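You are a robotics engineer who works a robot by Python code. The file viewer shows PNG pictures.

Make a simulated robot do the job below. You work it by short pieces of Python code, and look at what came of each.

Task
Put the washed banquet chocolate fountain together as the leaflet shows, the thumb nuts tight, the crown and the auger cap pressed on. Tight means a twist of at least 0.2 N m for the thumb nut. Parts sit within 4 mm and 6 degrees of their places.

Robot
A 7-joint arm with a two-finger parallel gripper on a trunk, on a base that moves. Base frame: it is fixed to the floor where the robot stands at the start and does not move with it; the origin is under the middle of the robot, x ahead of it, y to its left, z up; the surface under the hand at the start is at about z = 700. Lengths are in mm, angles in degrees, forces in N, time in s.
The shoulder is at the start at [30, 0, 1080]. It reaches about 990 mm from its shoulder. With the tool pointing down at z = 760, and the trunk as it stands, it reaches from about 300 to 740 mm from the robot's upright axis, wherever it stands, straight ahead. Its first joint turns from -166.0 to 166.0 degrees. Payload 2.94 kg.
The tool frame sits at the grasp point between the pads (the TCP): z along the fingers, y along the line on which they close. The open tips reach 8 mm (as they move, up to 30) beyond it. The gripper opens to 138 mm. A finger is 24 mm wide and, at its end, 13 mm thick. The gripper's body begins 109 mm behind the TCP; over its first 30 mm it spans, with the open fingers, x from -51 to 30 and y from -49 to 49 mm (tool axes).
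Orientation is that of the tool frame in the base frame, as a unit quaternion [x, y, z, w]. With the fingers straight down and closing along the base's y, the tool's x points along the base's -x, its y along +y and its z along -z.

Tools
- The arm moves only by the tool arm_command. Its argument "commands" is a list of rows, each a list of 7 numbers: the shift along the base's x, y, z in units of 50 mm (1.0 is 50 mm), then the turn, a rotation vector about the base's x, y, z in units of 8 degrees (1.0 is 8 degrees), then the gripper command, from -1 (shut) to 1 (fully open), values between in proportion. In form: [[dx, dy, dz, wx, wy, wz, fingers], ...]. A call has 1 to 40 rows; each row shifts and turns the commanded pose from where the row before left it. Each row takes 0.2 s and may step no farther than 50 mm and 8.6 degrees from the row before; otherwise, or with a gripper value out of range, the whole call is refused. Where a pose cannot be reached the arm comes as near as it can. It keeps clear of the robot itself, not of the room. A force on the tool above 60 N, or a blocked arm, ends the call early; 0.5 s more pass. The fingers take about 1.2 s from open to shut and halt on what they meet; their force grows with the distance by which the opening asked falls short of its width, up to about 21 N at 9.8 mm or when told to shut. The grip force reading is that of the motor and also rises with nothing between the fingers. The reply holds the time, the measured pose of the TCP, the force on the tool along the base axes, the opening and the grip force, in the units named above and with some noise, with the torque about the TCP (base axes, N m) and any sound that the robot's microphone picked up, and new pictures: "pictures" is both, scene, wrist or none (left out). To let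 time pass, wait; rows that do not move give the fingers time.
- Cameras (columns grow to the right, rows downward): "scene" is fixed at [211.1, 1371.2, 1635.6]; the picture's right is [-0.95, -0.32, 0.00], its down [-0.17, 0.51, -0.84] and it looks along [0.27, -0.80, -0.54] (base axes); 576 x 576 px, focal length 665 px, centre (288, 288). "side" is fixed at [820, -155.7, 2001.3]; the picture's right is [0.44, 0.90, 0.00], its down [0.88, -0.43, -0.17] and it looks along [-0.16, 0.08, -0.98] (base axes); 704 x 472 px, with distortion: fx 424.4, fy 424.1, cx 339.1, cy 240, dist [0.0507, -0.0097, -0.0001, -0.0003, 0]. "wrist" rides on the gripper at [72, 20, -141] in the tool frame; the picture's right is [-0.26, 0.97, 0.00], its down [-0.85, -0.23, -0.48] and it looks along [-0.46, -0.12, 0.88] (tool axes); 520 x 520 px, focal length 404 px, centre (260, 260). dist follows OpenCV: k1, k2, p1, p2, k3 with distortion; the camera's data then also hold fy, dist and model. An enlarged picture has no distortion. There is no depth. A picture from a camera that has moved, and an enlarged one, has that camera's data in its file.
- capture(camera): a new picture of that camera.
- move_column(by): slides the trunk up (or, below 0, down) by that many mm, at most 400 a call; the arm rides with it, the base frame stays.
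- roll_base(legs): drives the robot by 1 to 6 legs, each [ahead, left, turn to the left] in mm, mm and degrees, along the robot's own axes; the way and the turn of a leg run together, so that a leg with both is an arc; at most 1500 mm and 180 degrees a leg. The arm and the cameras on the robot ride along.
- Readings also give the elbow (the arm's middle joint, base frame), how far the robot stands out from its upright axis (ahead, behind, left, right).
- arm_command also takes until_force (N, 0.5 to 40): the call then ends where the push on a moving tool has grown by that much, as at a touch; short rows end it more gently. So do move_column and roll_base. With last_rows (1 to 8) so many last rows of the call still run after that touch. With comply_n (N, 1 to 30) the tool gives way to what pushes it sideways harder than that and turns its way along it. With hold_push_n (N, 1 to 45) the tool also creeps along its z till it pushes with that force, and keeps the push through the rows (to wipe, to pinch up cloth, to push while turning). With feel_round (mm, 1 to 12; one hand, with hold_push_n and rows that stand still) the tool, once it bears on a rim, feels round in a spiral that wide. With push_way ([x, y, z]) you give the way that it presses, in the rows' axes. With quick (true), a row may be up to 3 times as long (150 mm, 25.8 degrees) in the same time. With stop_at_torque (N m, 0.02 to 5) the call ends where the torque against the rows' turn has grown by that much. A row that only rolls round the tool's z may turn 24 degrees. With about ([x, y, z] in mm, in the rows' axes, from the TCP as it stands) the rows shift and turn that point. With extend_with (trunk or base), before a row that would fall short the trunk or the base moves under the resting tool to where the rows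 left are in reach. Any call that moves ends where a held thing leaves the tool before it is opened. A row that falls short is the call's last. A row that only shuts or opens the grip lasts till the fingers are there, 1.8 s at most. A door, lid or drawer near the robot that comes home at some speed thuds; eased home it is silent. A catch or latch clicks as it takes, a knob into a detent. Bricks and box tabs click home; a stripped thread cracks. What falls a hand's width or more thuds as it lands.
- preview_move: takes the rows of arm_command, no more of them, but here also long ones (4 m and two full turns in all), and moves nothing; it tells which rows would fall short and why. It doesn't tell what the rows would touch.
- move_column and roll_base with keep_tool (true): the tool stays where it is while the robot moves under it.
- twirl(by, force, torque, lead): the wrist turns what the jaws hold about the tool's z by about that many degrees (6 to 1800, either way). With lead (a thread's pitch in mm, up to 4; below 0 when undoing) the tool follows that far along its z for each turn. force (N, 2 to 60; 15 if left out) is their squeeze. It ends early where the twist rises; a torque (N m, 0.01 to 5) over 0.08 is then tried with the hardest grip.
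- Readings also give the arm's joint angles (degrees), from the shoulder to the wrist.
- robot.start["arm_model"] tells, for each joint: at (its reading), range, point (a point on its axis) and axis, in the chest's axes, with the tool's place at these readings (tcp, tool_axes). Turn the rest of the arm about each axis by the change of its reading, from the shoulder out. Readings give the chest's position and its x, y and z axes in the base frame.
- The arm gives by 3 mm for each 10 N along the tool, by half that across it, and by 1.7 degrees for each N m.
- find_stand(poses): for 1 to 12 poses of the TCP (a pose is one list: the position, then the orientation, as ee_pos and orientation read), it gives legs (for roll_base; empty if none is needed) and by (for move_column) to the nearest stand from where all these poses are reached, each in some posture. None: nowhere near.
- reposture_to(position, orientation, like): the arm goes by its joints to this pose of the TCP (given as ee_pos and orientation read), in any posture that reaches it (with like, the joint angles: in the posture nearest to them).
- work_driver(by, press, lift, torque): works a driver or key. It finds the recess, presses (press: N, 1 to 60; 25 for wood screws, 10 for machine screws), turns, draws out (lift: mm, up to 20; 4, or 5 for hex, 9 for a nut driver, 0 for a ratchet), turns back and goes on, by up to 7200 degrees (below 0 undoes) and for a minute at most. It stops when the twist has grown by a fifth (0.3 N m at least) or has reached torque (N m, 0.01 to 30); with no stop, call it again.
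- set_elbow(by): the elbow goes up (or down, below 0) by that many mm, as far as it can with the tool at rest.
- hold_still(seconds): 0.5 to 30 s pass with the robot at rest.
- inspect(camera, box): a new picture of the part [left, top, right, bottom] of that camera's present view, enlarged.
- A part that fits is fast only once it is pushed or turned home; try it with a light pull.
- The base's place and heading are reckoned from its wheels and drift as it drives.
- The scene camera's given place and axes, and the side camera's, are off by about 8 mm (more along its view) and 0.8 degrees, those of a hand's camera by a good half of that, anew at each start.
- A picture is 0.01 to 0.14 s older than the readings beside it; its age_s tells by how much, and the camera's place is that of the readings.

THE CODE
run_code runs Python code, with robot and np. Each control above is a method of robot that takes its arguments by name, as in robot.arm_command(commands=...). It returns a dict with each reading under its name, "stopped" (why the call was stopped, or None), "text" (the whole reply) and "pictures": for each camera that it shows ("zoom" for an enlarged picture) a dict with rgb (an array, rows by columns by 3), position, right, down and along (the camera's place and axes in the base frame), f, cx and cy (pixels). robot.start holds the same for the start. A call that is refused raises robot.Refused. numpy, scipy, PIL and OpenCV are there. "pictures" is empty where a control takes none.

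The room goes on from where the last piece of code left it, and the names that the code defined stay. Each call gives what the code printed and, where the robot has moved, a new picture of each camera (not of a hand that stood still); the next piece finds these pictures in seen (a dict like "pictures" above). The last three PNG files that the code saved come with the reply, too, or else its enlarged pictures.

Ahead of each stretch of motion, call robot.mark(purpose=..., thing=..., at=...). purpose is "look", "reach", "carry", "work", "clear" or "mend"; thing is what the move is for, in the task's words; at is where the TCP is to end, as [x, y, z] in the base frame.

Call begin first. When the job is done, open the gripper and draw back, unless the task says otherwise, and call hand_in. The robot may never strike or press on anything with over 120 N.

Request:
begin()

```text
The code runs in /workdir/runs/start0.
time: 0.0
ee_pos: [432.5, 18.4, 1038.2]
orientation: [0.001, 1.0, 0.0, -0.001]
contact_force: [-0.4, 0.2, 0.0]
torque: [0.03, 0.01, -0.01]
gripper_width: 138.1
grip_force: 0.1
joint angles: [-4.5, 6.3, -2.0, 109.9, 0.2, 63.9, 2.5]
elbow: [102.6, 6.0, 1432.6]
trunk travel left (down, up): [-300.0, 154.0]
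robot x, y, heading: [-3.2, 0.5, 0.2]
stands out: [483.0, 283.0, 283.0, 283.0]
chest position: [-0.1, 0.1, 1080.9]
chest axes: [[1.0, 0.0, 0.0], [0.0, 1.0, 0.0], [0.0, 0.0, 1.0]]
at 0 s; pictures: scene, wrist, side
```

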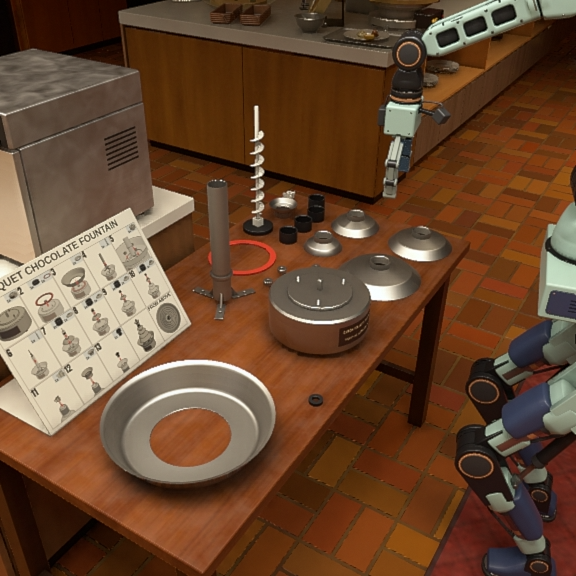

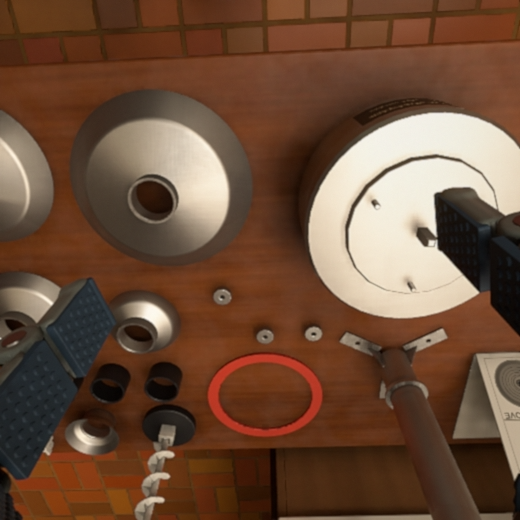

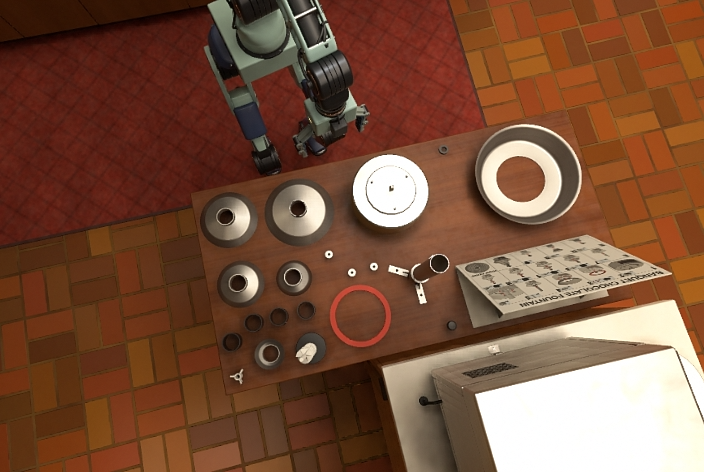

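```python
import numpy as np, cv2
from PIL import Image
print(robot.start.keys())
for k,v in robot.start['pictures'].items():
    print(k,{a:(b if a!='rgb' else b.shape) for a,b in v.items()})
print(robot.start['arm_model'])
r=robot.inspect(camera='scene',box=[0,200,200,440])
z=r['pictures']['zoom']; print(z['rgb'].shape, {a:b for a,b in z.items() if a!='rgb'})
```

```text
dict_keys(['stopped', 'text', 'time', 'ee_pos', 'orientation', 'contact_force', 'torque', 'gripper_width', 'grip_force', 'joint angles', 'elbow', 'trunk travel left (down, up)', 'robot x, y, heading', 'stands out', 'chest position', 'chest axes', 'pictures', 'arm_model'])
scene {'position': array([ 211.1, 1371.2, 1635.6]), 'right': array([-0.947 , -0.3213,  0.    ]), 'down': array([-0.1735,  0.5113, -0.8417]), 'along': array([ 0.2704, -0.7971, -0.54  ]), 'f': 665.3, 'cx': 288.0, 'cy': 288.0, 'age_s': 0.07, 'rgb': (576, 576, 3)}
wrist {'position': array([ 358.1,   39.5, 1179.9]), 'right': array([ 0.2618,  0.9651, -0.0011]), 'down': array([ 0.8492, -0.2298,  0.4755]), 'along': array([ 0.4586, -0.1254, -0.8798]), 'f': 404.1, 'cx': 260.0, 'cy': 260.0, 'age_s': 0.015, 'rgb': (520, 520, 3)}
side {'position': array([ 820. , -155.7, 2001.3]), 'right': array([0.4385, 0.8987, 0.    ]), 'down': array([ 0.8849, -0.4317, -0.175 ]), 'along': array([-0.1573,  0.0768, -0.9846]), 'f': 424.4, 'cx': 339.1, 'cy': 240.0, 'fy': 424.1, 'dist': array([ 0.0507, -0.0097, -0.0001, -0.0003,  0.    ]), 'model': 'radial', 'age_s': 0.081, 'rgb': (472, 704, 3)}
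{'at': [-4.55, 6.26, -1.98, 109.88, 0.24, 63.86, 2.47], 'range': [[-164.0, 164.0], [-84.0, 118.0], [-147.0, 147.0], [2.0, 147.0], [-164.0, 164.0], [-115.0, 115.0], [-172.0, 172.0]], 'point': [[30.0, 0.0, -140.0], [30.0, 0.0, 0.0], [41.8, 0.9, 107.4], [103.1, 4.6, 354.1], [218.6, 9.8, 335.5], [432.1, 19.0, 230.7], [432.1, 19.0, 160.7]], 'axis': [[0.0, 0.0, -1.0], [-0.0793, 0.9969, 0.0], [0.1087, 0.0086, 0.994], [-0.045, 0.999, -0.0038], [0.8969, 0.0387, -0.4405], [-0.0431, 0.9991, 0.0], [0.0, 0.0, -1.0]], 'slides': [False, False, False, False, False, False, False], 'tcp': [432.1, 19.0, -41.3], 'tool_axes': [[-1.0, -0.0001, 0.0], [-0.0001, 1.0, 0.0], [0.0, 0.0, -1.0]]}
(576, 576, 3) {'position': array([ 211.1, 1371.2, 1635.6]), 'right': array([-0.947 , -0.3213,  0.    ]), 'down': array([-0.1735,  0.5113, -0.8417]), 'along': array([ 0.2704, -0.7971, -0.54  ]), 'f': 1596.7, 'cx': 691.2, 'cy': 211.2, 'age_s': 0.07}
at 0 s; pictures: 002_zoom.png
```

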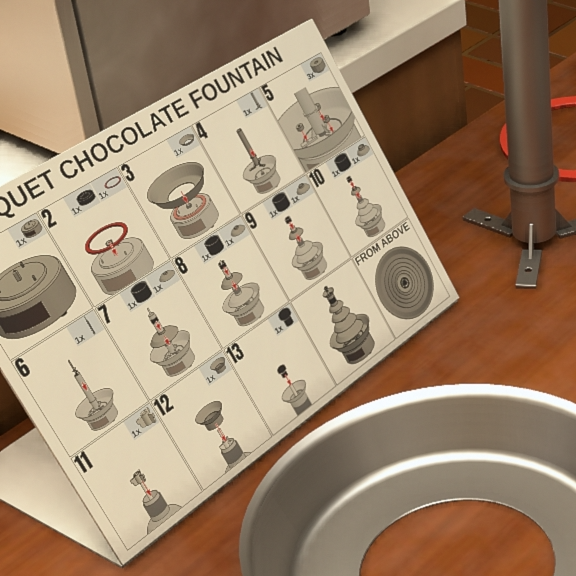

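```python
def zoom(cam,box,name=None):
    r=robot.inspect(camera=cam,box=box)
    z=r['pictures']['zoom']
    if name: Image.fromarray(z['rgb']).save(name)
    return z
z1=zoom('scene',[0,255,80,335],'a.png')
z2=zoom('scene',[60,215,156,311],'b.png')
z3=zoom('scene',[0,310,96,406],'c.png')
```

```text
at 0 s; pictures: a.png, b.png, c.png
```

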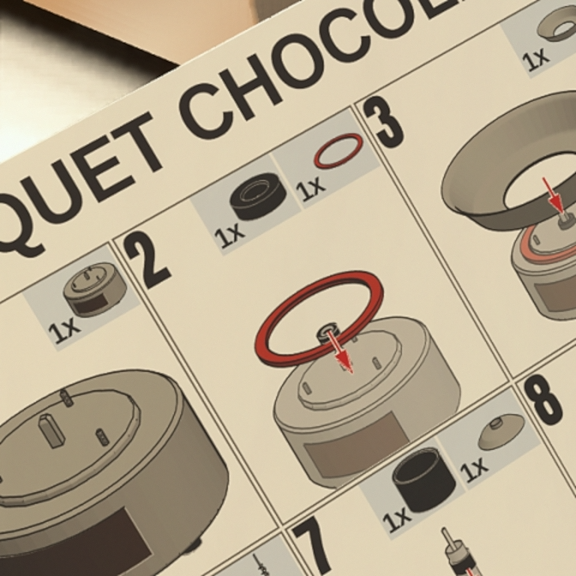

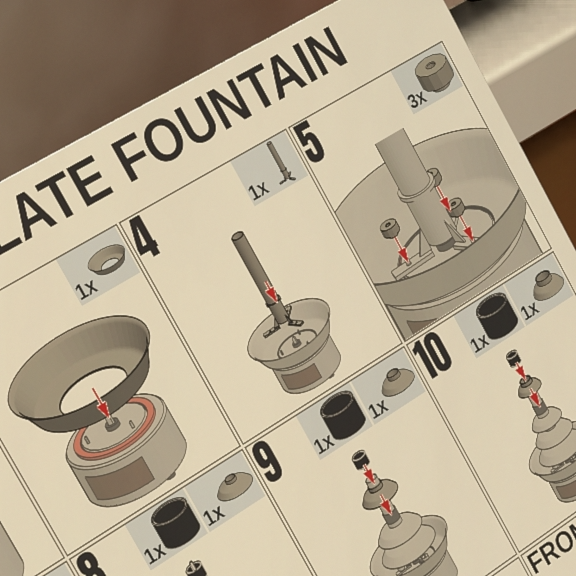

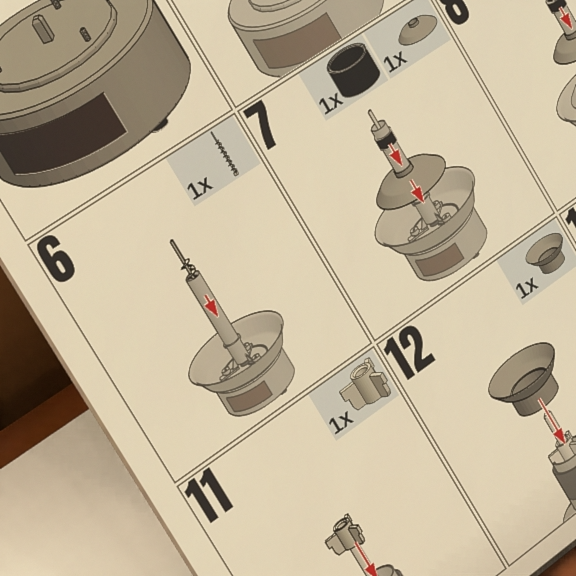

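```python
z1=zoom('scene',[70,260,166,356],'a.png')
z2=zoom('scene',[25,340,121,436],'b.png')
z3=zoom('scene',[100,280,196,376],'c.png')
```

```text
at 0 s; pictures: a.png, b.png, c.png
```

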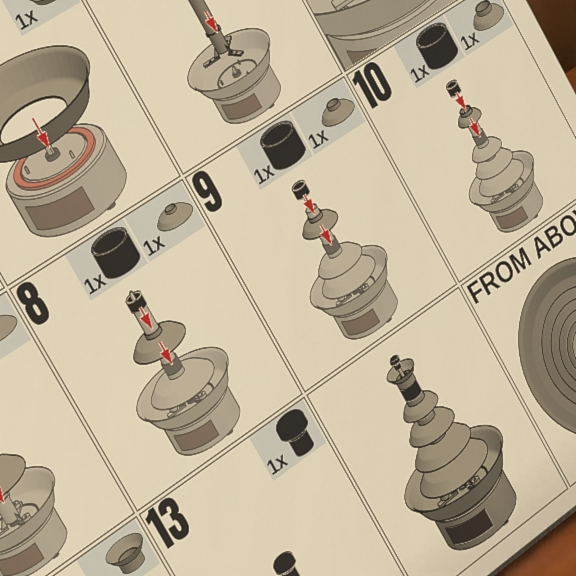

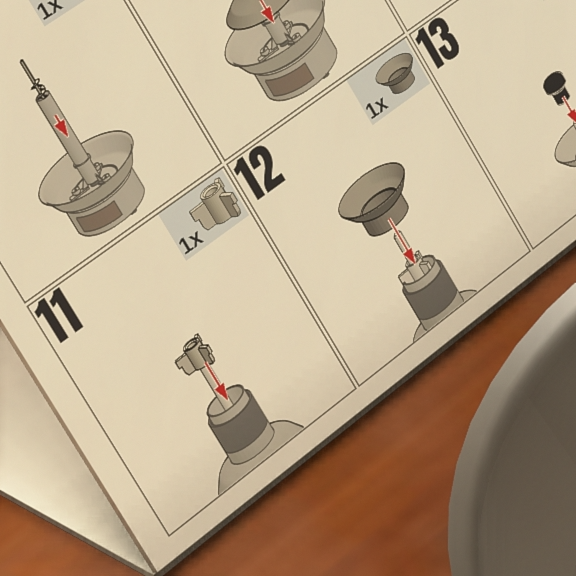

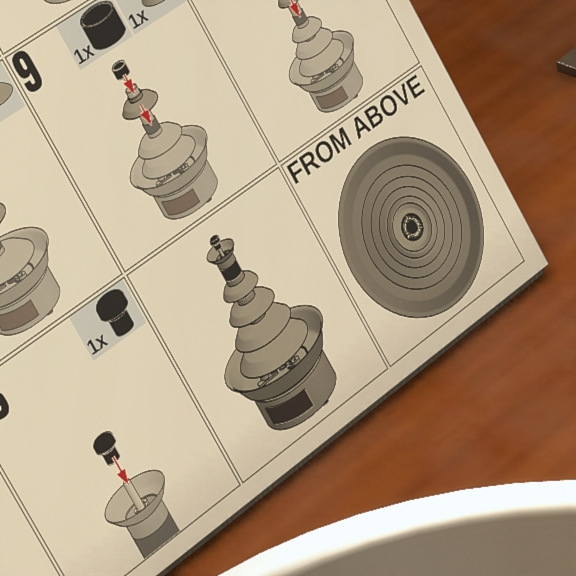

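```python
z1=zoom('scene',[230,170,350,290],'a.png')
z2=zoom('scene',[180,160,360,340],'b.png')
z3=zoom('scene',[255,250,385,380],'c.png')
```

```text
at 0 s; pictures: a.png, b.png, c.png
```

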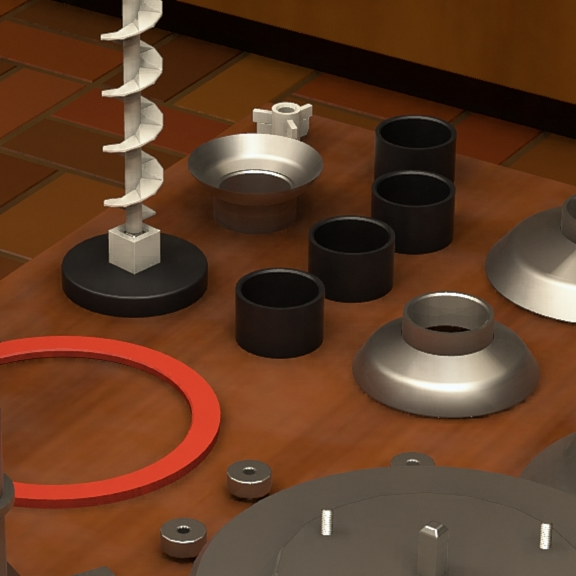

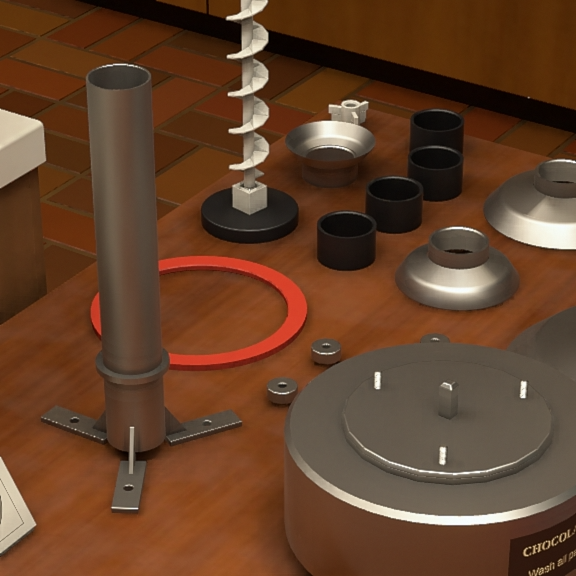

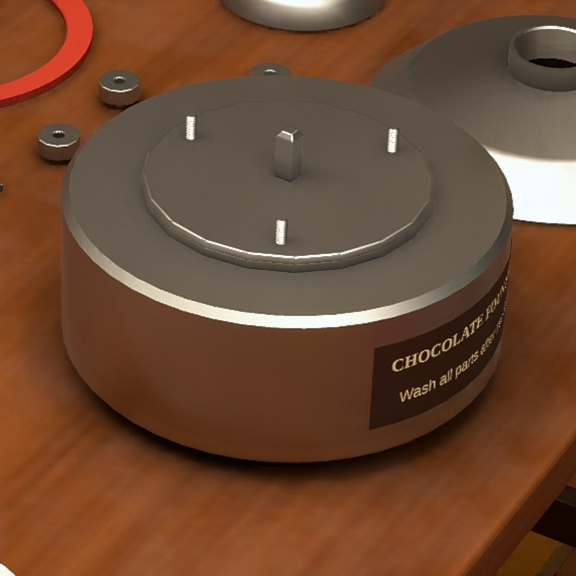

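```python
z1=zoom('side',[210,270,340,400],'a.png')
z2=zoom('side',[315,225,475,355],'b.png')
z3=zoom('side',[340,125,470,245],'c.png')
```

```text
at 0 s; pictures: a.png, b.png, c.png
```

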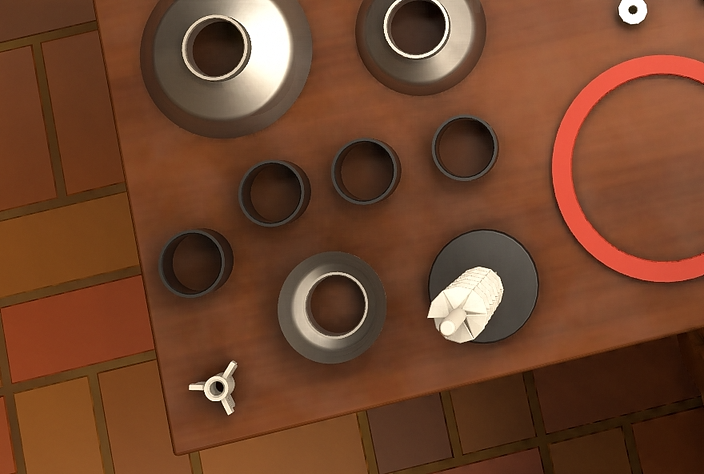

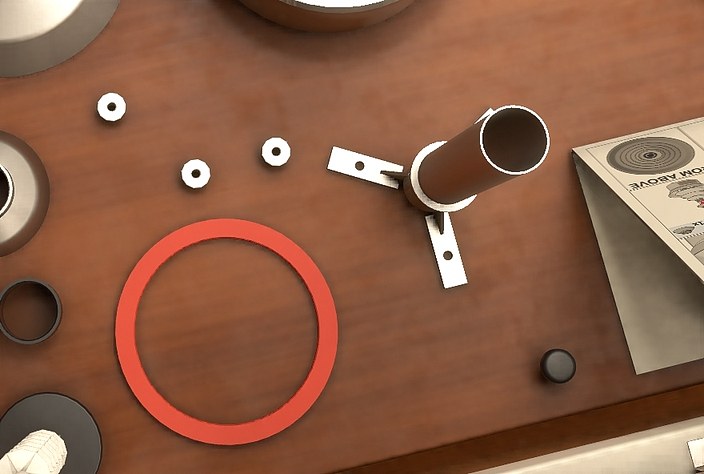

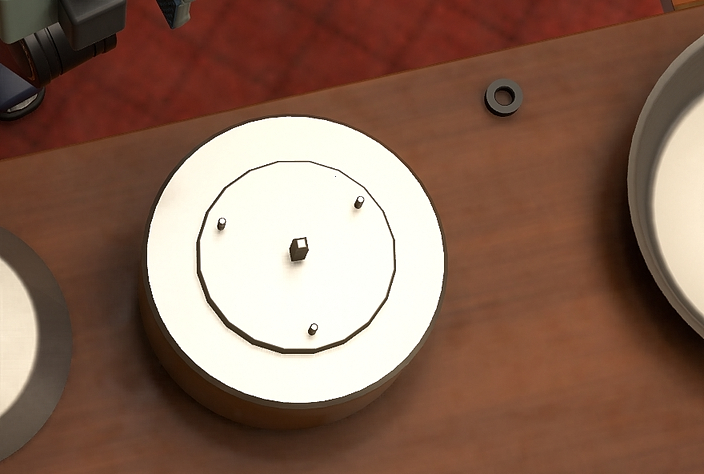

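```python
z1=zoom('wrist',[20,330,210,520],'a.png')
z2=zoom('wrist',[195,265,345,415],'b.png')
z3=zoom('wrist',[320,150,500,440],'c.png')
```

```text
at 0 s; pictures: a.png, b.png, c.png
```

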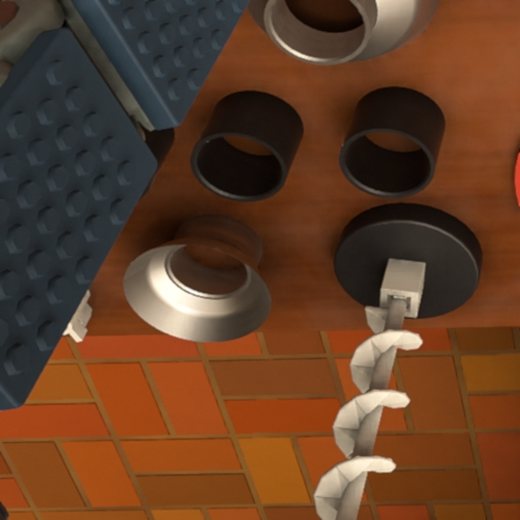

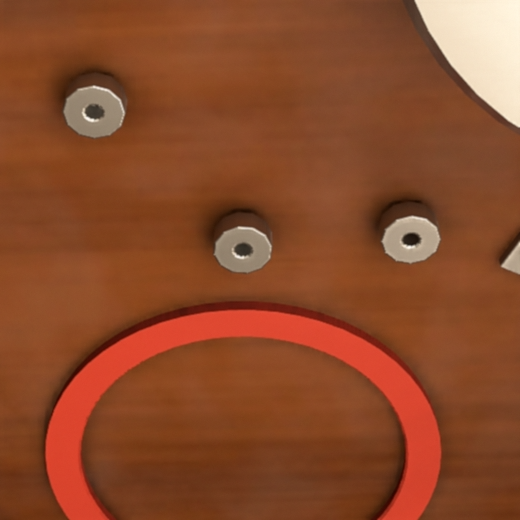

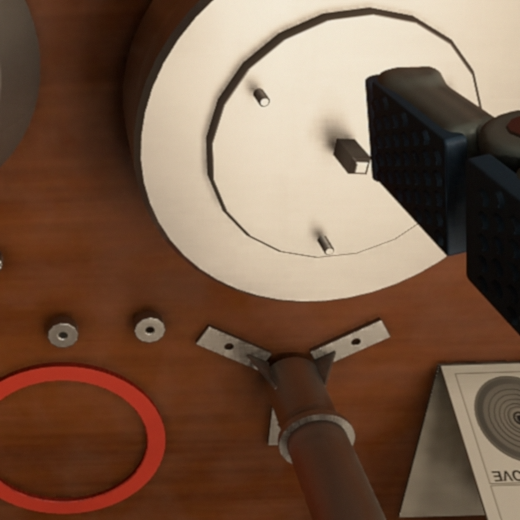

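```python
from scipy.spatial.transform import Rotation as Rot
from scipy.optimize import least_squares
import pickle, os
def camR(c): 
    R=np.array([c['right'],c['down'],c['along']],float)
    U,S,Vt=np.linalg.svd(R); return U@Vt
def proj(c,P):
    P=np.atleast_2d(np.asarray(P,float))
    q=(P-c['position'])@camR(c).T
    x=q[:,0]/q[:,2]; y=q[:,1]/q[:,2]
    if 'dist' in c and c['dist'] is not None:
        k1,k2,p1,p2,k3=c['dist']; r2=x*x+y*y
        d=1+k1*r2+k2*r2**2+k3*r2**3
        x,y=x*d+2*p1*x*y+p2*(r2+2*x*x), y*d+p1*(r2+2*y*y)+2*p2*x*y
    return np.c_[c['f']*x+c['cx'],c.get('fy',c['f'])*y+c['cy']]
def ray(c,u,v):
    x=(u-c['cx'])/c['f']; y=(v-c['cy'])/c.get('fy',c['f'])
    if 'dist' in c and c['dist'] is not None:
        x,y=cv2.undistortPoints(np.array([[[x,y]]],float),np.eye(3),np.array(c['dist'],float))[0,0]
    d=camR(c).T@np.array([x,y,1.]); return d/np.linalg.norm(d)
def onz(c,u,v,z):
    d=ray(c,u,v); t=(z-c['position'][2])/d[2]; return c['position']+t*d
def tri(obs):
    A=np.zeros((3,3)); b=np.zeros(3)
    for c,u,v in obs:
        d=ray(c,u,v); M=np.eye(3)-np.outer(d,d); A+=M; b+=M@c['position']
    P=np.linalg.solve(A,b)
    res=[np.linalg.norm(np.cross(ray(c,u,v),P-c['position'])) for c,u,v in obs]
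    return P,np.round(res,1)
np.set_printoptions(precision=2,suppress=True,linewidth=160)
Z={}
Z['sc_small']=zoom('scene',[230,170,350,290])
Z['sc_cyl']=zoom('scene',[180,160,360,340])
Z['sc_base']=zoom('scene',[255,250,385,380])
Z['si_small']=zoom('side',[210,270,340,400])
Z['si_cyl']=zoom('side',[315,225,475,355])
Z['si_base']=zoom('side',[340,125,470,245])
Z['w_small']=zoom('wrist',[20,330,210,520])
Z['w_nuts']=zoom('wrist',[195,265,345,415])
Z['w_cyl']=zoom('wrist',[320,150,500,440])
for k,z in Z.items(): print(k,z['rgb'].shape,z['f'],z['cx'],z['cy'],z.get('fy'),z['right'],z['along'])
F={
'nutA':[('sc_small',413,459),('si_cyl',111.5,106.5),('w_nuts',94,112)],
'nutB':[('sc_small',248.5,472),('si_cyl',195.5,173.5),('w_nuts',243,249)],
'nutC':[('sc_small',183,530),('si_cyl',276,151.5),('w_nuts',411,239)],
'shaft':[('sc_base',289,132),('si_base',302,243),('w_cyl',362,166)],
'stud1':[('sc_base',393,130),('si_base',222,221),('w_cyl',264,101)],
'stud2':[('sc_base',191,117),('si_base',314,327),('w_cyl',329,249)],
'stud3':[('sc_base',281,221),('si_base',360,200)],
'cyltop':[('sc_cyl',119,76),('si_cyl',514.5,140)],
'hole1':[('sc_cyl',206,424),('si_cyl',359.5,165.5),('w_cyl',229,346)],
'hole2':[('sc_cyl',74,420),('si_cyl',448,255)],
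'hole3':[('sc_cyl',128,488),('w_cyl',356,341)],
'sl1':[('sc_small',280,287),('si_small',464,148),('w_small',386,162)],
'sl2':[('sc_small',352,235),('si_small',364,172),('w_small',238,166)],
'sl3':[('sc_small',413,188),('si_small',271,193)],
'sl4':[('sc_small',415,132),('si_small',192,263)],
'crown':[('sc_small',256,161),('si_small',330,308),('w_small',197,292)],
'spider':[('sc_small',285,107),('si_small',217,388)],
't4':[('sc_small',449,312),('si_small',416,26)],
}
for k,o in F.items():
    print(k,*tri([(Z[a],u,v) for a,u,v in o]))
print(os.getcwd(),os.listdir('.'))
```

```text
sc_small (576, 576, 3) 3193.3 278.4 566.4 None [-0.95 -0.32  0.  ] [ 0.27 -0.8  -0.54]
sc_cyl (576, 576, 3) 2128.9 345.6 409.6 None [-0.95 -0.32  0.  ] [ 0.27 -0.8  -0.54]
sc_base (576, 576, 3) 2947.7 146.2 168.4 None [-0.95 -0.32  0.  ] [ 0.27 -0.8  -0.54]
si_small (474, 704, 3) 1556.3 585.7 -109.6 None [0.44 0.9  0.  ] [-0.16  0.08 -0.98]
si_cyl (474, 704, 3) 1550.5 148.9 54.6 None [0.44 0.9  0.  ] [-0.16  0.08 -0.98]
si_base (474, 704, 3) 1679.4 92.2 453.7 None [0.44 0.9  0.  ] [-0.16  0.08 -0.98]
w_small (520, 520, 3) 1105.9 656.8 -191.6 None [ 0.26  0.97 -0.  ] [ 0.46 -0.13 -0.88]
w_nuts (520, 520, 3) 1400.8 225.3 -17.3 None [ 0.26  0.97 -0.  ] [ 0.46 -0.13 -0.88]
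w_cyl (520, 520, 3) 724.5 53.8 197.2 None [ 0.26  0.97 -0.  ] [ 0.46 -0.13 -0.88]
nutA [637.26 -98.28 723.43] [6.8 6.6 8.2]
nutB [719.06 -59.52 722.08] [5.  6.4 8. ]
nutC [731.9    8.84 722.48] [4.3 6.7 7.9]
shaft [556.99 143.23 840.67] [5.8 7.5 7.1]
stud1 [513.58 101.93 826.04] [6.8 7.3 7.2]
stud2 [614.26 125.65 827.56] [5.  7.4 7.2]
stud3 [543.69 194.61 820.63] [4.1 4.1]
cyltop [ 812.63  104.19 1022.06] [2.5 2.5]
hole1 [773.04  67.85 713.34] [2.8 6.9 7.9]
hole2 [873.3   92.93 712.71] [0. 0.]
hole3 [789.9  175.21 719.36] [0.2 0.2]
sl1 [ 760.31 -232.09  742.42] [7.  5.7 8.7]
sl2 [ 742.09 -312.41  741.47] [8.2 5.4 8.7]
sl3 [ 724.02 -390.72  743.8 ] [5. 5.]
sl4 [ 746.15 -468.39  745.05] [5.2 5.2]
crown [ 826.63 -378.38  747.25] [ 8.4  5.3 10.4]
spider [ 842.32 -489.67  739.96] [4.3 4.3]
t4 [ 654.45 -231.3   747.52] [5.3 5.3]
/workdir/runs/start0 ['now.json', '.link', '.new', 'a.png', '.mark', 'c.png', '.shown', 'printed.txt', 'pics', 'b.png']
at 0 s; pictures: 024_zoom.png, 025_zoom.png, 026_zoom.png
```

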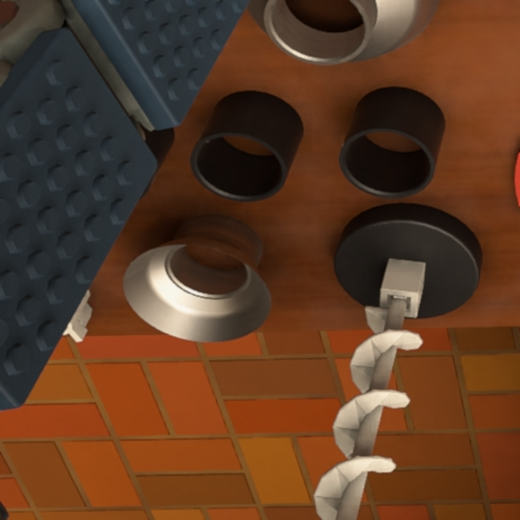

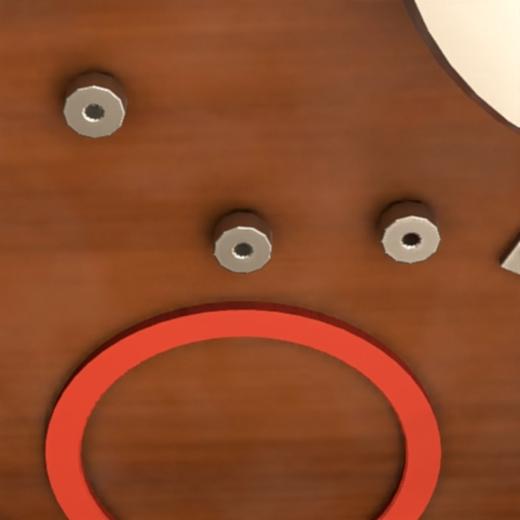

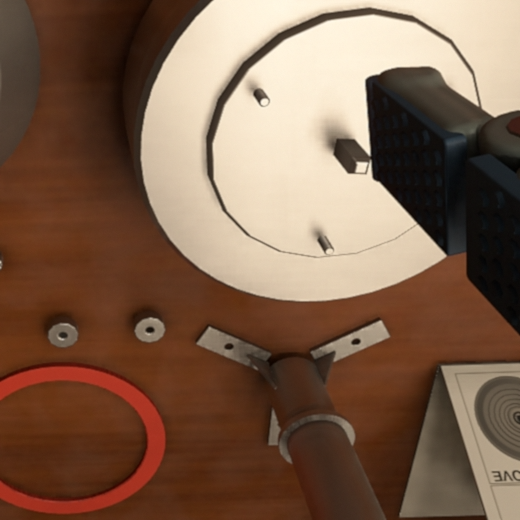

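```python
Z['sc_grip']=zoom('scene',[320,25,500,205],'a.png')
Z['si_grip']=zoom('side',[270,45,390,165],'b.png')
Z['sc_bowl']=zoom('scene',[90,330,290,530],'c.png')
```

```text
at 0 s; pictures: a.png, b.png, c.png
```

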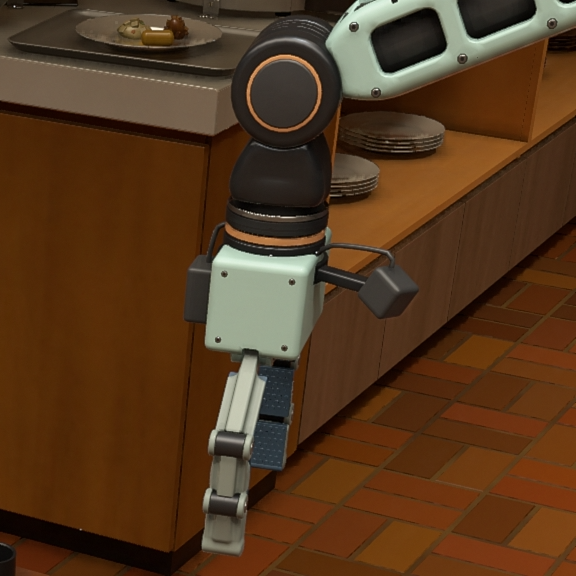

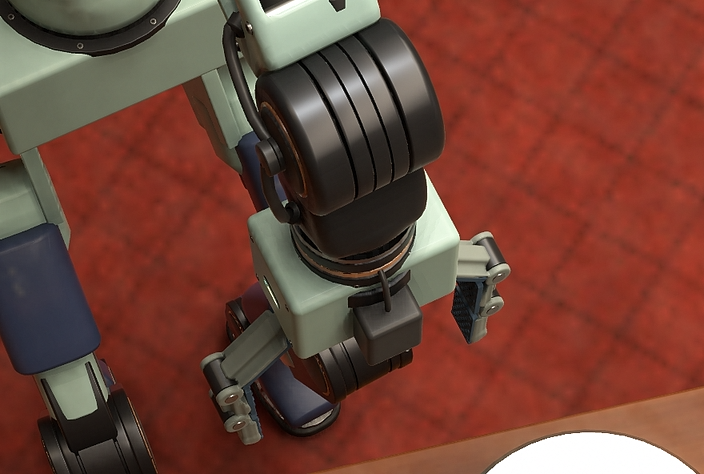

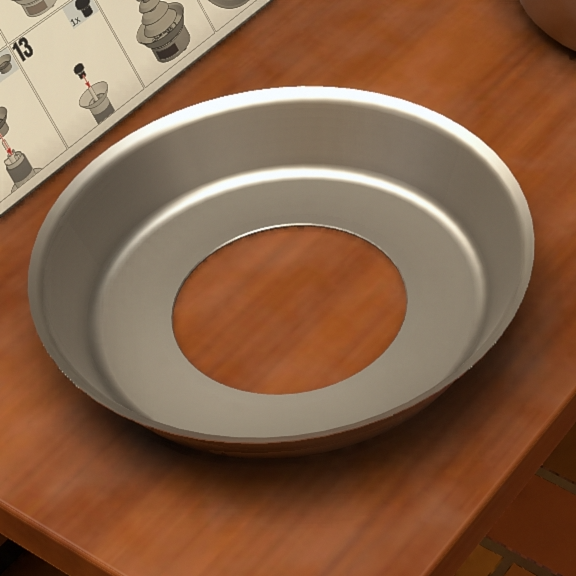

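```python
Z['sc_auger']=zoom('scene',[190,100,330,240],'a.png')
Z['si_bowl']=zoom('side',[430,110,600,235],'b.png')
Z['sc_seal']=zoom('scene',[270,350,366,446],'c.png')
```

```text
at 0 s; pictures: a.png, b.png, c.png
```

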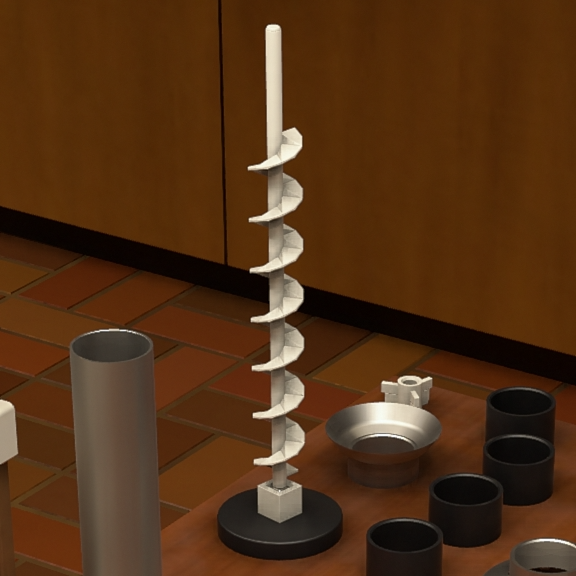

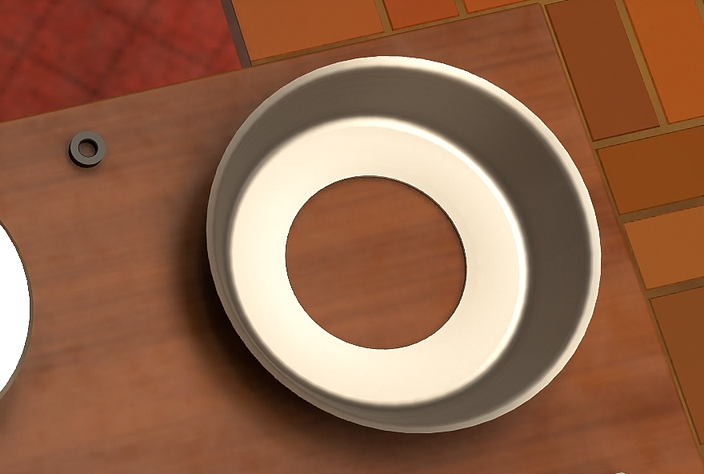

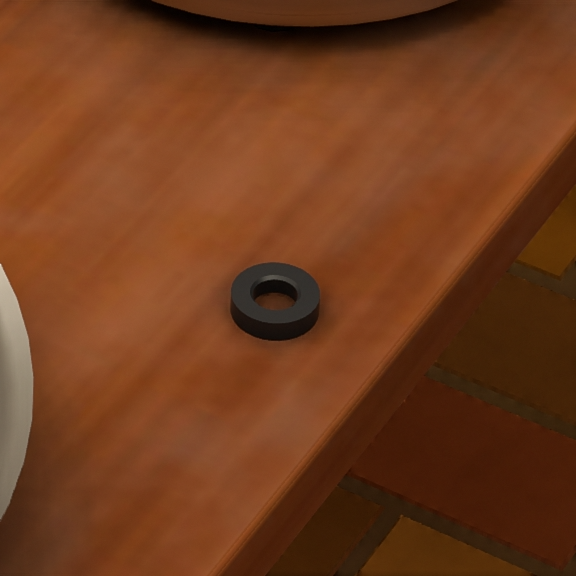

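```python
CAL={'scene':np.zeros(6),'side':np.zeros(6),'wrist':np.zeros(6)}
def kind(k): return 'scene' if k.startswith('sc') else 'side' if k.startswith('si') else 'wrist'
def corr(c,d):
    R=camR(c); R2=Rot.from_rotvec(np.radians(d[3:])).as_matrix()@R
    o={k:v for k,v in c.items()}
    o['position']=np.asarray(c['position'],float)+R.T@d[:3]; o['right'],o['down'],o['along']=R2
    return o
def C(k,cal=None): return corr(Z[k],(cal or CAL)[kind(k)])
F['augtop']=[('sc_auger',273.5,27),('si_small',447,328)]
F['seal']=[('sc_seal',275.5,286),('si_base',504,96),('si_bowl',88,148.5)]
def ba(F,groups=()):
    names=list(F)
    P0=np.array([tri([(C(a),u,v) for a,u,v in F[n]])[0] for n in names])
    x0=np.r_[CAL['scene'],CAL['side'],CAL['wrist'],P0.ravel()]
    sig=np.r_[[6,6,10,.5,.5,.5]*2,[3,3,5,.3,.3,.3]]
    def f(x):
        cal={'scene':x[:6],'side':x[6:12],'wrist':x[12:18]}
        P=dict(zip(names,x[18:].reshape(-1,3))); r=list(x[:18]/sig); cs={}
        for n in names:
            for a,u,v in F[n]:
                if a not in cs: cs[a]=C(a,cal)
                r+=list((proj(cs[a],P[n])[0]-[u,v])/1.0)
        for g in groups:
            zs=np.array([P[n][2] for n in g]); r+=list((zs-zs.mean())/0.2)
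        return np.array(r)
    s=least_squares(f,x0,loss='soft_l1')
    x=s.x; CAL.update({'scene':x[:6],'side':x[6:12],'wrist':x[12:18]})
    return dict(zip(names,x[18:].reshape(-1,3))),s
P,s=ba(F,[('nutA','nutB','nutC'),('stud1','stud2','stud3'),('hole1','hole2','hole3'),('sl1','sl2','sl3')])
print(CAL)
for n in P: print(n,P[n],[np.round(proj(C(a),P[n])[0]-[u,v],1) for a,u,v in F[n]])
for i in range(3):
    r=robot.capture(camera='wrist'); print(r['pictures']['wrist']['position'],np.round(r['pictures']['wrist']['along'],4).tolist(),r.get('ee_pos'))
print(r['text'])
```

```text
{'scene': array([-6.94, -1.46,  9.39,  0.39,  0.16,  0.62]), 'side': array([  0.64,  -1.19, -15.87,  -0.06,  -0.39,   0.33]), 'wrist': array([-0.23, -1.63,  0.27,  0.1 ,  0.14,  0.19])}
nutA [642.76 -93.91 714.07] [array([-0.4,  2.5]), array([-0.5,  0.2]), array([-0.2, -0.1])]
nutB [724.99 -54.05 713.95] [array([ 0.4, -1.5]), array([0.3, 0. ]), array([ 0.3, -0. ])]
nutC [737.73  15.26 713.98] [array([-0. , -0.4]), array([0.1, 0.1]), array([ 0.1, -0.2])]
shaft [560.63 151.14 834.74] [array([0.2, 0.1]), array([ 0.2, -0.1]), array([-0.1,  0.3])]
stud1 [516.99 108.83 820.6 ] [array([ 0.2, -0.6]), array([0.4, 0.3]), array([ 0.1, -0.2])]
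stud2 [618.62 133.51 820.67] [array([0. , 0.5]), array([0.2, 0.1]), array([-0.4, -0. ])]
stud3 [546.71 208.91 820.61] [array([ 0.2, -0.2]), array([0.3, 0.1])]
cyltop [ 817.58  119.23 1014.46] [array([-0.3, -0. ]), array([-0.2, -0.2])]
hole1 [778.79  75.35 705.34] [array([ 0.5, -0.8]), array([0.5, 0. ]), array([0.1, 0. ])]
hole2 [878.36 107.48 705.39] [array([0.2, 0.6]), array([-0.1,  0.3])]
hole3 [800.48 177.83 705.38] [array([0. , 0.2]), array([-0.1,  0.1])]
sl1 [ 767.97 -229.48  732.13] [array([0. , 0.7]), array([-0.7,  0.3]), array([0.3, 0.1])]
sl2 [ 749.58 -310.54  732.08] [array([-0.4, -0.9]), array([-0.9, -0.4]), array([ 0.5, -0.2])]
sl3 [ 732.9  -384.51  732.09] [array([ 0.1, -0.2]), array([0.2, 0. ])]
sl4 [ 756.01 -463.91  731.67] [array([ 0.2, -0. ]), array([0.2, 0.2])]
crown [ 835.86 -377.5   736.15] [array([-0.1,  0.9]), array([ 0.4, -0.2]), array([-0.8,  0.5])]
spider [ 853.53 -486.06  724.25] [array([ 0.2, -0. ]), array([0.2, 0.2])]
t4 [ 661.26 -222.36  739.15] [array([-0.4,  0. ]), array([-0.4, -0.4])]
augtop [ 872.58 -263.01 1068.02] [array([-0.1,  0. ]), array([-0.1, -0.1])]
seal [492.73 390.92 709.24] [array([-0.3,  0. ]), array([-0.1, -0. ]), array([-0.6, -0.6])]
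[ 358.1   39.5 1179.9] [0.4586, -0.1254, -0.8798] None
[ 358.1   39.5 1179.9] [0.4586, -0.1254, -0.8798] None
[ 358.1   39.5 1179.9] [0.4586, -0.1254, -0.8798] None
taken
at 0 s; pictures: none, as the robot has not moved
```

```python
from scipy.ndimage import map_coordinates, gaussian_filter
def circ(c,r,n=120,a0=0,a1=360,nrm=None):
    a=np.radians(np.linspace(a0,a1,n,endpoint=(a1-a0)<360))
    e1=np.array([1.,0,0]); e2=np.array([0,1.,0])
    if nrm is not None:
        nrm=np.array(nrm,float)/np.linalg.norm(nrm); e1=e1-nrm*(e1@nrm); e1/=np.linalg.norm(e1); e2=np.cross(nrm,e1)
    return np.asarray(c,float)+r*(np.outer(np.cos(a),e1)+np.outer(np.sin(a),e2))
def edges(key,c,r,k=5,a0=0,a1=360,n=90,pol=0,thr=3,nrm=None,sg=0.8):
    cam=C(key); im=gaussian_filter(Z[key]['rgb'].astype(float),(sg,sg,0))
    p=proj(cam,circ(c,r,n,a0,a1,nrm)); p2=proj(cam,circ(c,r,n,a0+.1,a1+.1,nrm)); po=proj(cam,circ(c,r*1.01,n,a0,a1,nrm))
    t=p2-p; t/=np.linalg.norm(t,axis=1)[:,None]; nn=np.c_[t[:,1],-t[:,0]]; nn*=np.sign(np.sum(nn*(po-p),1))[:,None]
    s=np.arange(-k,k+.01,.25); out=[]; H,W=im.shape[:2]
    for pi,ni in zip(p,nn):
        q=pi+np.outer(s,ni)
        if q.min()<2 or q[:,0].max()>W-3 or q[:,1].max()>H-3: continue
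        v=np.array([map_coordinates(im[...,ch],[q[:,1]-.5,q[:,0]-.5],order=1) for ch in range(3)])
        g=np.gradient(v,.25,axis=1)
        m=np.linalg.norm(g,axis=0)/1.73 if pol==0 else pol*g.mean(0)
        i=m.argmax()
        if m[i]<thr or i<2 or i>len(s)-3: continue
        lo,hi=max(i-4,0),min(i+5,len(s)); w=np.clip(m[lo:hi]-0.5*m[i],0,None)
        out.append(pi+ni*(w@s[lo:hi]/w.sum()))
    return np.array(out).reshape(-1,2)
def rays(cam,pts):
    d=np.c_[(pts[:,0]-cam['cx'])/cam['f'],(pts[:,1]-cam['cy'])/cam['f'],np.ones(len(pts))]@camR(cam)
    return d
def cres(cam,pts,c,r,nrm=(0,0,1.)):
    nrm=np.array(nrm,float); nrm/=np.linalg.norm(nrm)
    def rad(p):
        d=rays(cam,p); t=((c-cam['position'])@nrm)/(d@nrm); Q=cam['position']+d*t[:,None]
        return np.linalg.norm(Q-c,axis=1)-r
    e=rad(pts); gx=rad(pts+[.5,0])-e; gy=rad(pts+[0,.5])-e
    return e/(2*np.hypot(gx,gy)+1e-9)
def fitc(obs,c,r,fz=False,fr=False):
    c=np.array(c,float); cams={k:C(k) for k,_ in obs}
    def un(x): return np.array([x[0],x[1],c[2] if fz else x[2]]),(r if fr else x[3])
    def f(x):
        cc,rr=un(x); return np.concatenate([cres(cams[k],p,cc,rr) for k,p in obs if len(p)]+[[1e-3*(x[2]-c[2]),1e-3*(x[3]-r)]])
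    s=least_squares(f,np.r_[c,r],loss='cauchy',f_scale=.6); cc,rr=un(s.x)
    return cc,rr,np.median(abs(s.fun))
OBS={}
def refine(name,keys,c,r,ks=(6,3,2),fz=False,fr=False,**kw):
    for k in ks:
        obs=[]
        for key in keys:
            kk=dict(kw)
            if isinstance(key,tuple): kk.update(key[1]); key=key[0]
            obs.append((key,edges(key,c,r,k=k,**kk)))
        c,r,e=fitc(obs,c,r,fz,fr)
    OBS[name]=dict(obs=obs,c=c,r=r)
    print(name,c,'r %.2f'%r,'med %.2f'%e,[len(p) for _,p in obs]); return c,r
def overlay(key,circs=(),pts=(),name='a.png',sc=1,crop=None):
    im=Z[key]['rgb'].copy(); cam=C(key)
    if sc!=1: im=cv2.resize(im,None,fx=sc,fy=sc,interpolation=cv2.INTER_CUBIC)
    for cr in circs:
        for p in proj(cam,circ(cr[0],cr[1],72,nrm=cr[2] if len(cr)>2 else None))*sc: 
            if abs(p).max()<1e4: cv2.circle(im,(int(round((p[0]-.5)*8)),int(round((p[1]-.5)*8))),6,(0,255,0),-1,cv2.LINE_AA,3)
    for Pp in pts:
        p=proj(cam,Pp)[0]*sc
        if abs(p).max()<1e4: cv2.drawMarker(im,(int(round(p[0]-.5)),int(round(p[1]-.5))),(0,255,255),cv2.MARKER_CROSS,9,1)
    if crop: im=im[int(crop[1]*sc):int(crop[3]*sc),int(crop[0]*sc):int(crop[2]*sc)]
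    if name: Image.fromarray(im).save(name)
    return im
def pick(name,obs,c,r,**kw):
    c,r,e=fitc([(k,np.array(p,float)) for k,p in obs],c,r,**kw); print(name,'picked',c,'%.1f'%r,'%.2f'%e); return c,r
c,r=pick('bowlrim',[('sc_bowl',[(29,290),(534,240),(310,86),(260,442)]),('si_bowl',[(207,230),(601,260),(385,56),(420,433)])],[600,560,770],165)
refine('bowlrim',['sc_bowl','si_bowl'],c,r,pol=-1)
c,r=pick('bowlhole',[('sc_bowl',[(172,320),(407,298),(300,225),(278,394)]),('si_bowl',[(286,255),(466,268),(370,177),(382,349)])],[600,560,703],75)
refine('bowlhole',['sc_bowl','si_bowl'],c,r,pol=1)
c,r=pick('bowlfloor',[('sc_bowl',[(100,315),(478,280),(305,180)]),('si_bowl',[(233,255),(520,268),(370,125),(382,400)])],[600,560,703],120,fz=True)
c,r=pick('gasket_o',[('sc_cyl',[(92,315),(307,310),(200,257)]),('si_cyl',[(116,332),(338,332),(227,219),(227,445)])],[840,-90,705],90)
refine('gasket_o',[('sc_small',dict(a0=150,a1=330)),'si_cyl','w_nuts'],c,r,pol=-1)
c,r=pick('gasket_i',[('sc_cyl',[(288,310),(200,354)]),('si_cyl',[(135,332),(319,332),(227,238),(227,424)])],[840,-90,705],75)
refine('gasket_i',['sc_small','si_cyl','w_nuts'],c,r,pol=1)
c,r=pick('hub',[('sc_base',[(145,180),(432,180),(290,257),(288,101)]),('si_base',[(200,255),(394,255),(296,162),(298,349)])],[560,151,805],73)
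c,r=pick('basetop',[('sc_base',[(70,195),(508,195),(290,314),(288,76)]),('si_base',[(147,258),(443,258),(296,116),(296,402)])],[560,151,800],110)
refine('basetop',['si_base','w_cyl',('sc_base',dict(pol=1,a0=30,a1=130))],c,r,pol=-1)
overlay('sc_bowl',[(OBS[n]['c'],OBS[n]['r']) for n in ('bowlrim','bowlhole')],name='a.png')
overlay('sc_base',[(OBS[n]['c'],OBS[n]['r']) for n in ('basetop',)],name='b.png')
overlay('si_cyl',[(OBS[n]['c'],OBS[n]['r']) for n in ('gasket_o','gasket_i')],name='c.png')
s=C('si_base'); 
for uv in [(192,192),(567,111),(227,394),(445,342)]: print(onz(corr(robot.start['pictures']['side'],CAL['side']),*uv,701))
```

```text
bowlrim picked [686.95 566.46 757.53] 160.9 0.11
bowlrim [687.14 566.54 756.93] r 161.25 med 0.21 [90, 90]
bowlhole picked [687.74 566.68 702.92] 76.4 0.23
bowlhole [687.36 566.74 703.06] r 77.05 med 0.27 [90, 90]
bowlfloor picked [687.83 567.86 703.  ] 123.0 0.24
gasket_o picked [853.28 -87.59 704.62] 92.7 0.12
gasket_o [853.11 -87.74 705.62] r 92.79 med 0.16 [81, 90, 43]
gasket_i picked [852.83 -87.41 706.74] 76.5 0.09
gasket_i [853.32 -87.56 705.63] r 76.87 med 0.46 [45, 90, 60]
hub picked [561.02 150.47 807.86] 72.7 0.03
basetop picked [560.16 150.34 799.85] 111.7 0.12
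basetop [560.92 150.09 800.59] r 111.75 med 0.31 [90, 43, 85]
[ 271.24 -399.02  701.  ]
[550.6  818.24 701.  ]
[ 884.65 -538.93  701.  ]
[1033.38  107.37  701.  ]
at 0 s; pictures: a.png, b.png, c.png
```

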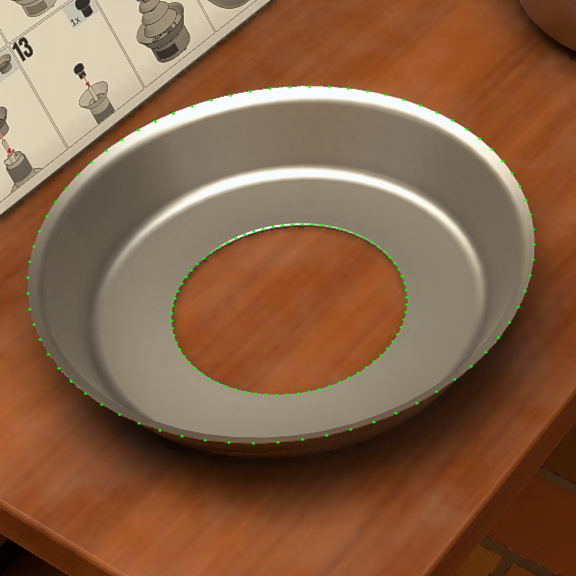

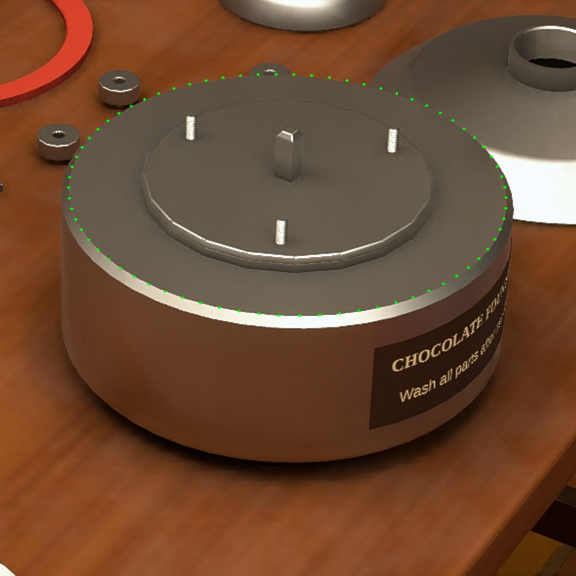

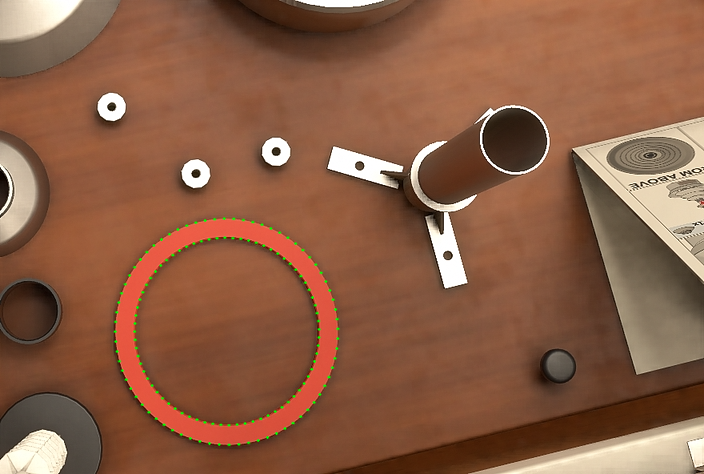

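```python
Z['sc_tiers']=zoom('scene',[295,170,465,340],'a.png')
Z['si_tiers']=zoom('side',[180,175,360,315],'b.png')
Z['si_cap']=zoom('side',[410,255,527,335],'c.png')
```

```text
at 0 s; pictures: a.png, b.png, c.png
```

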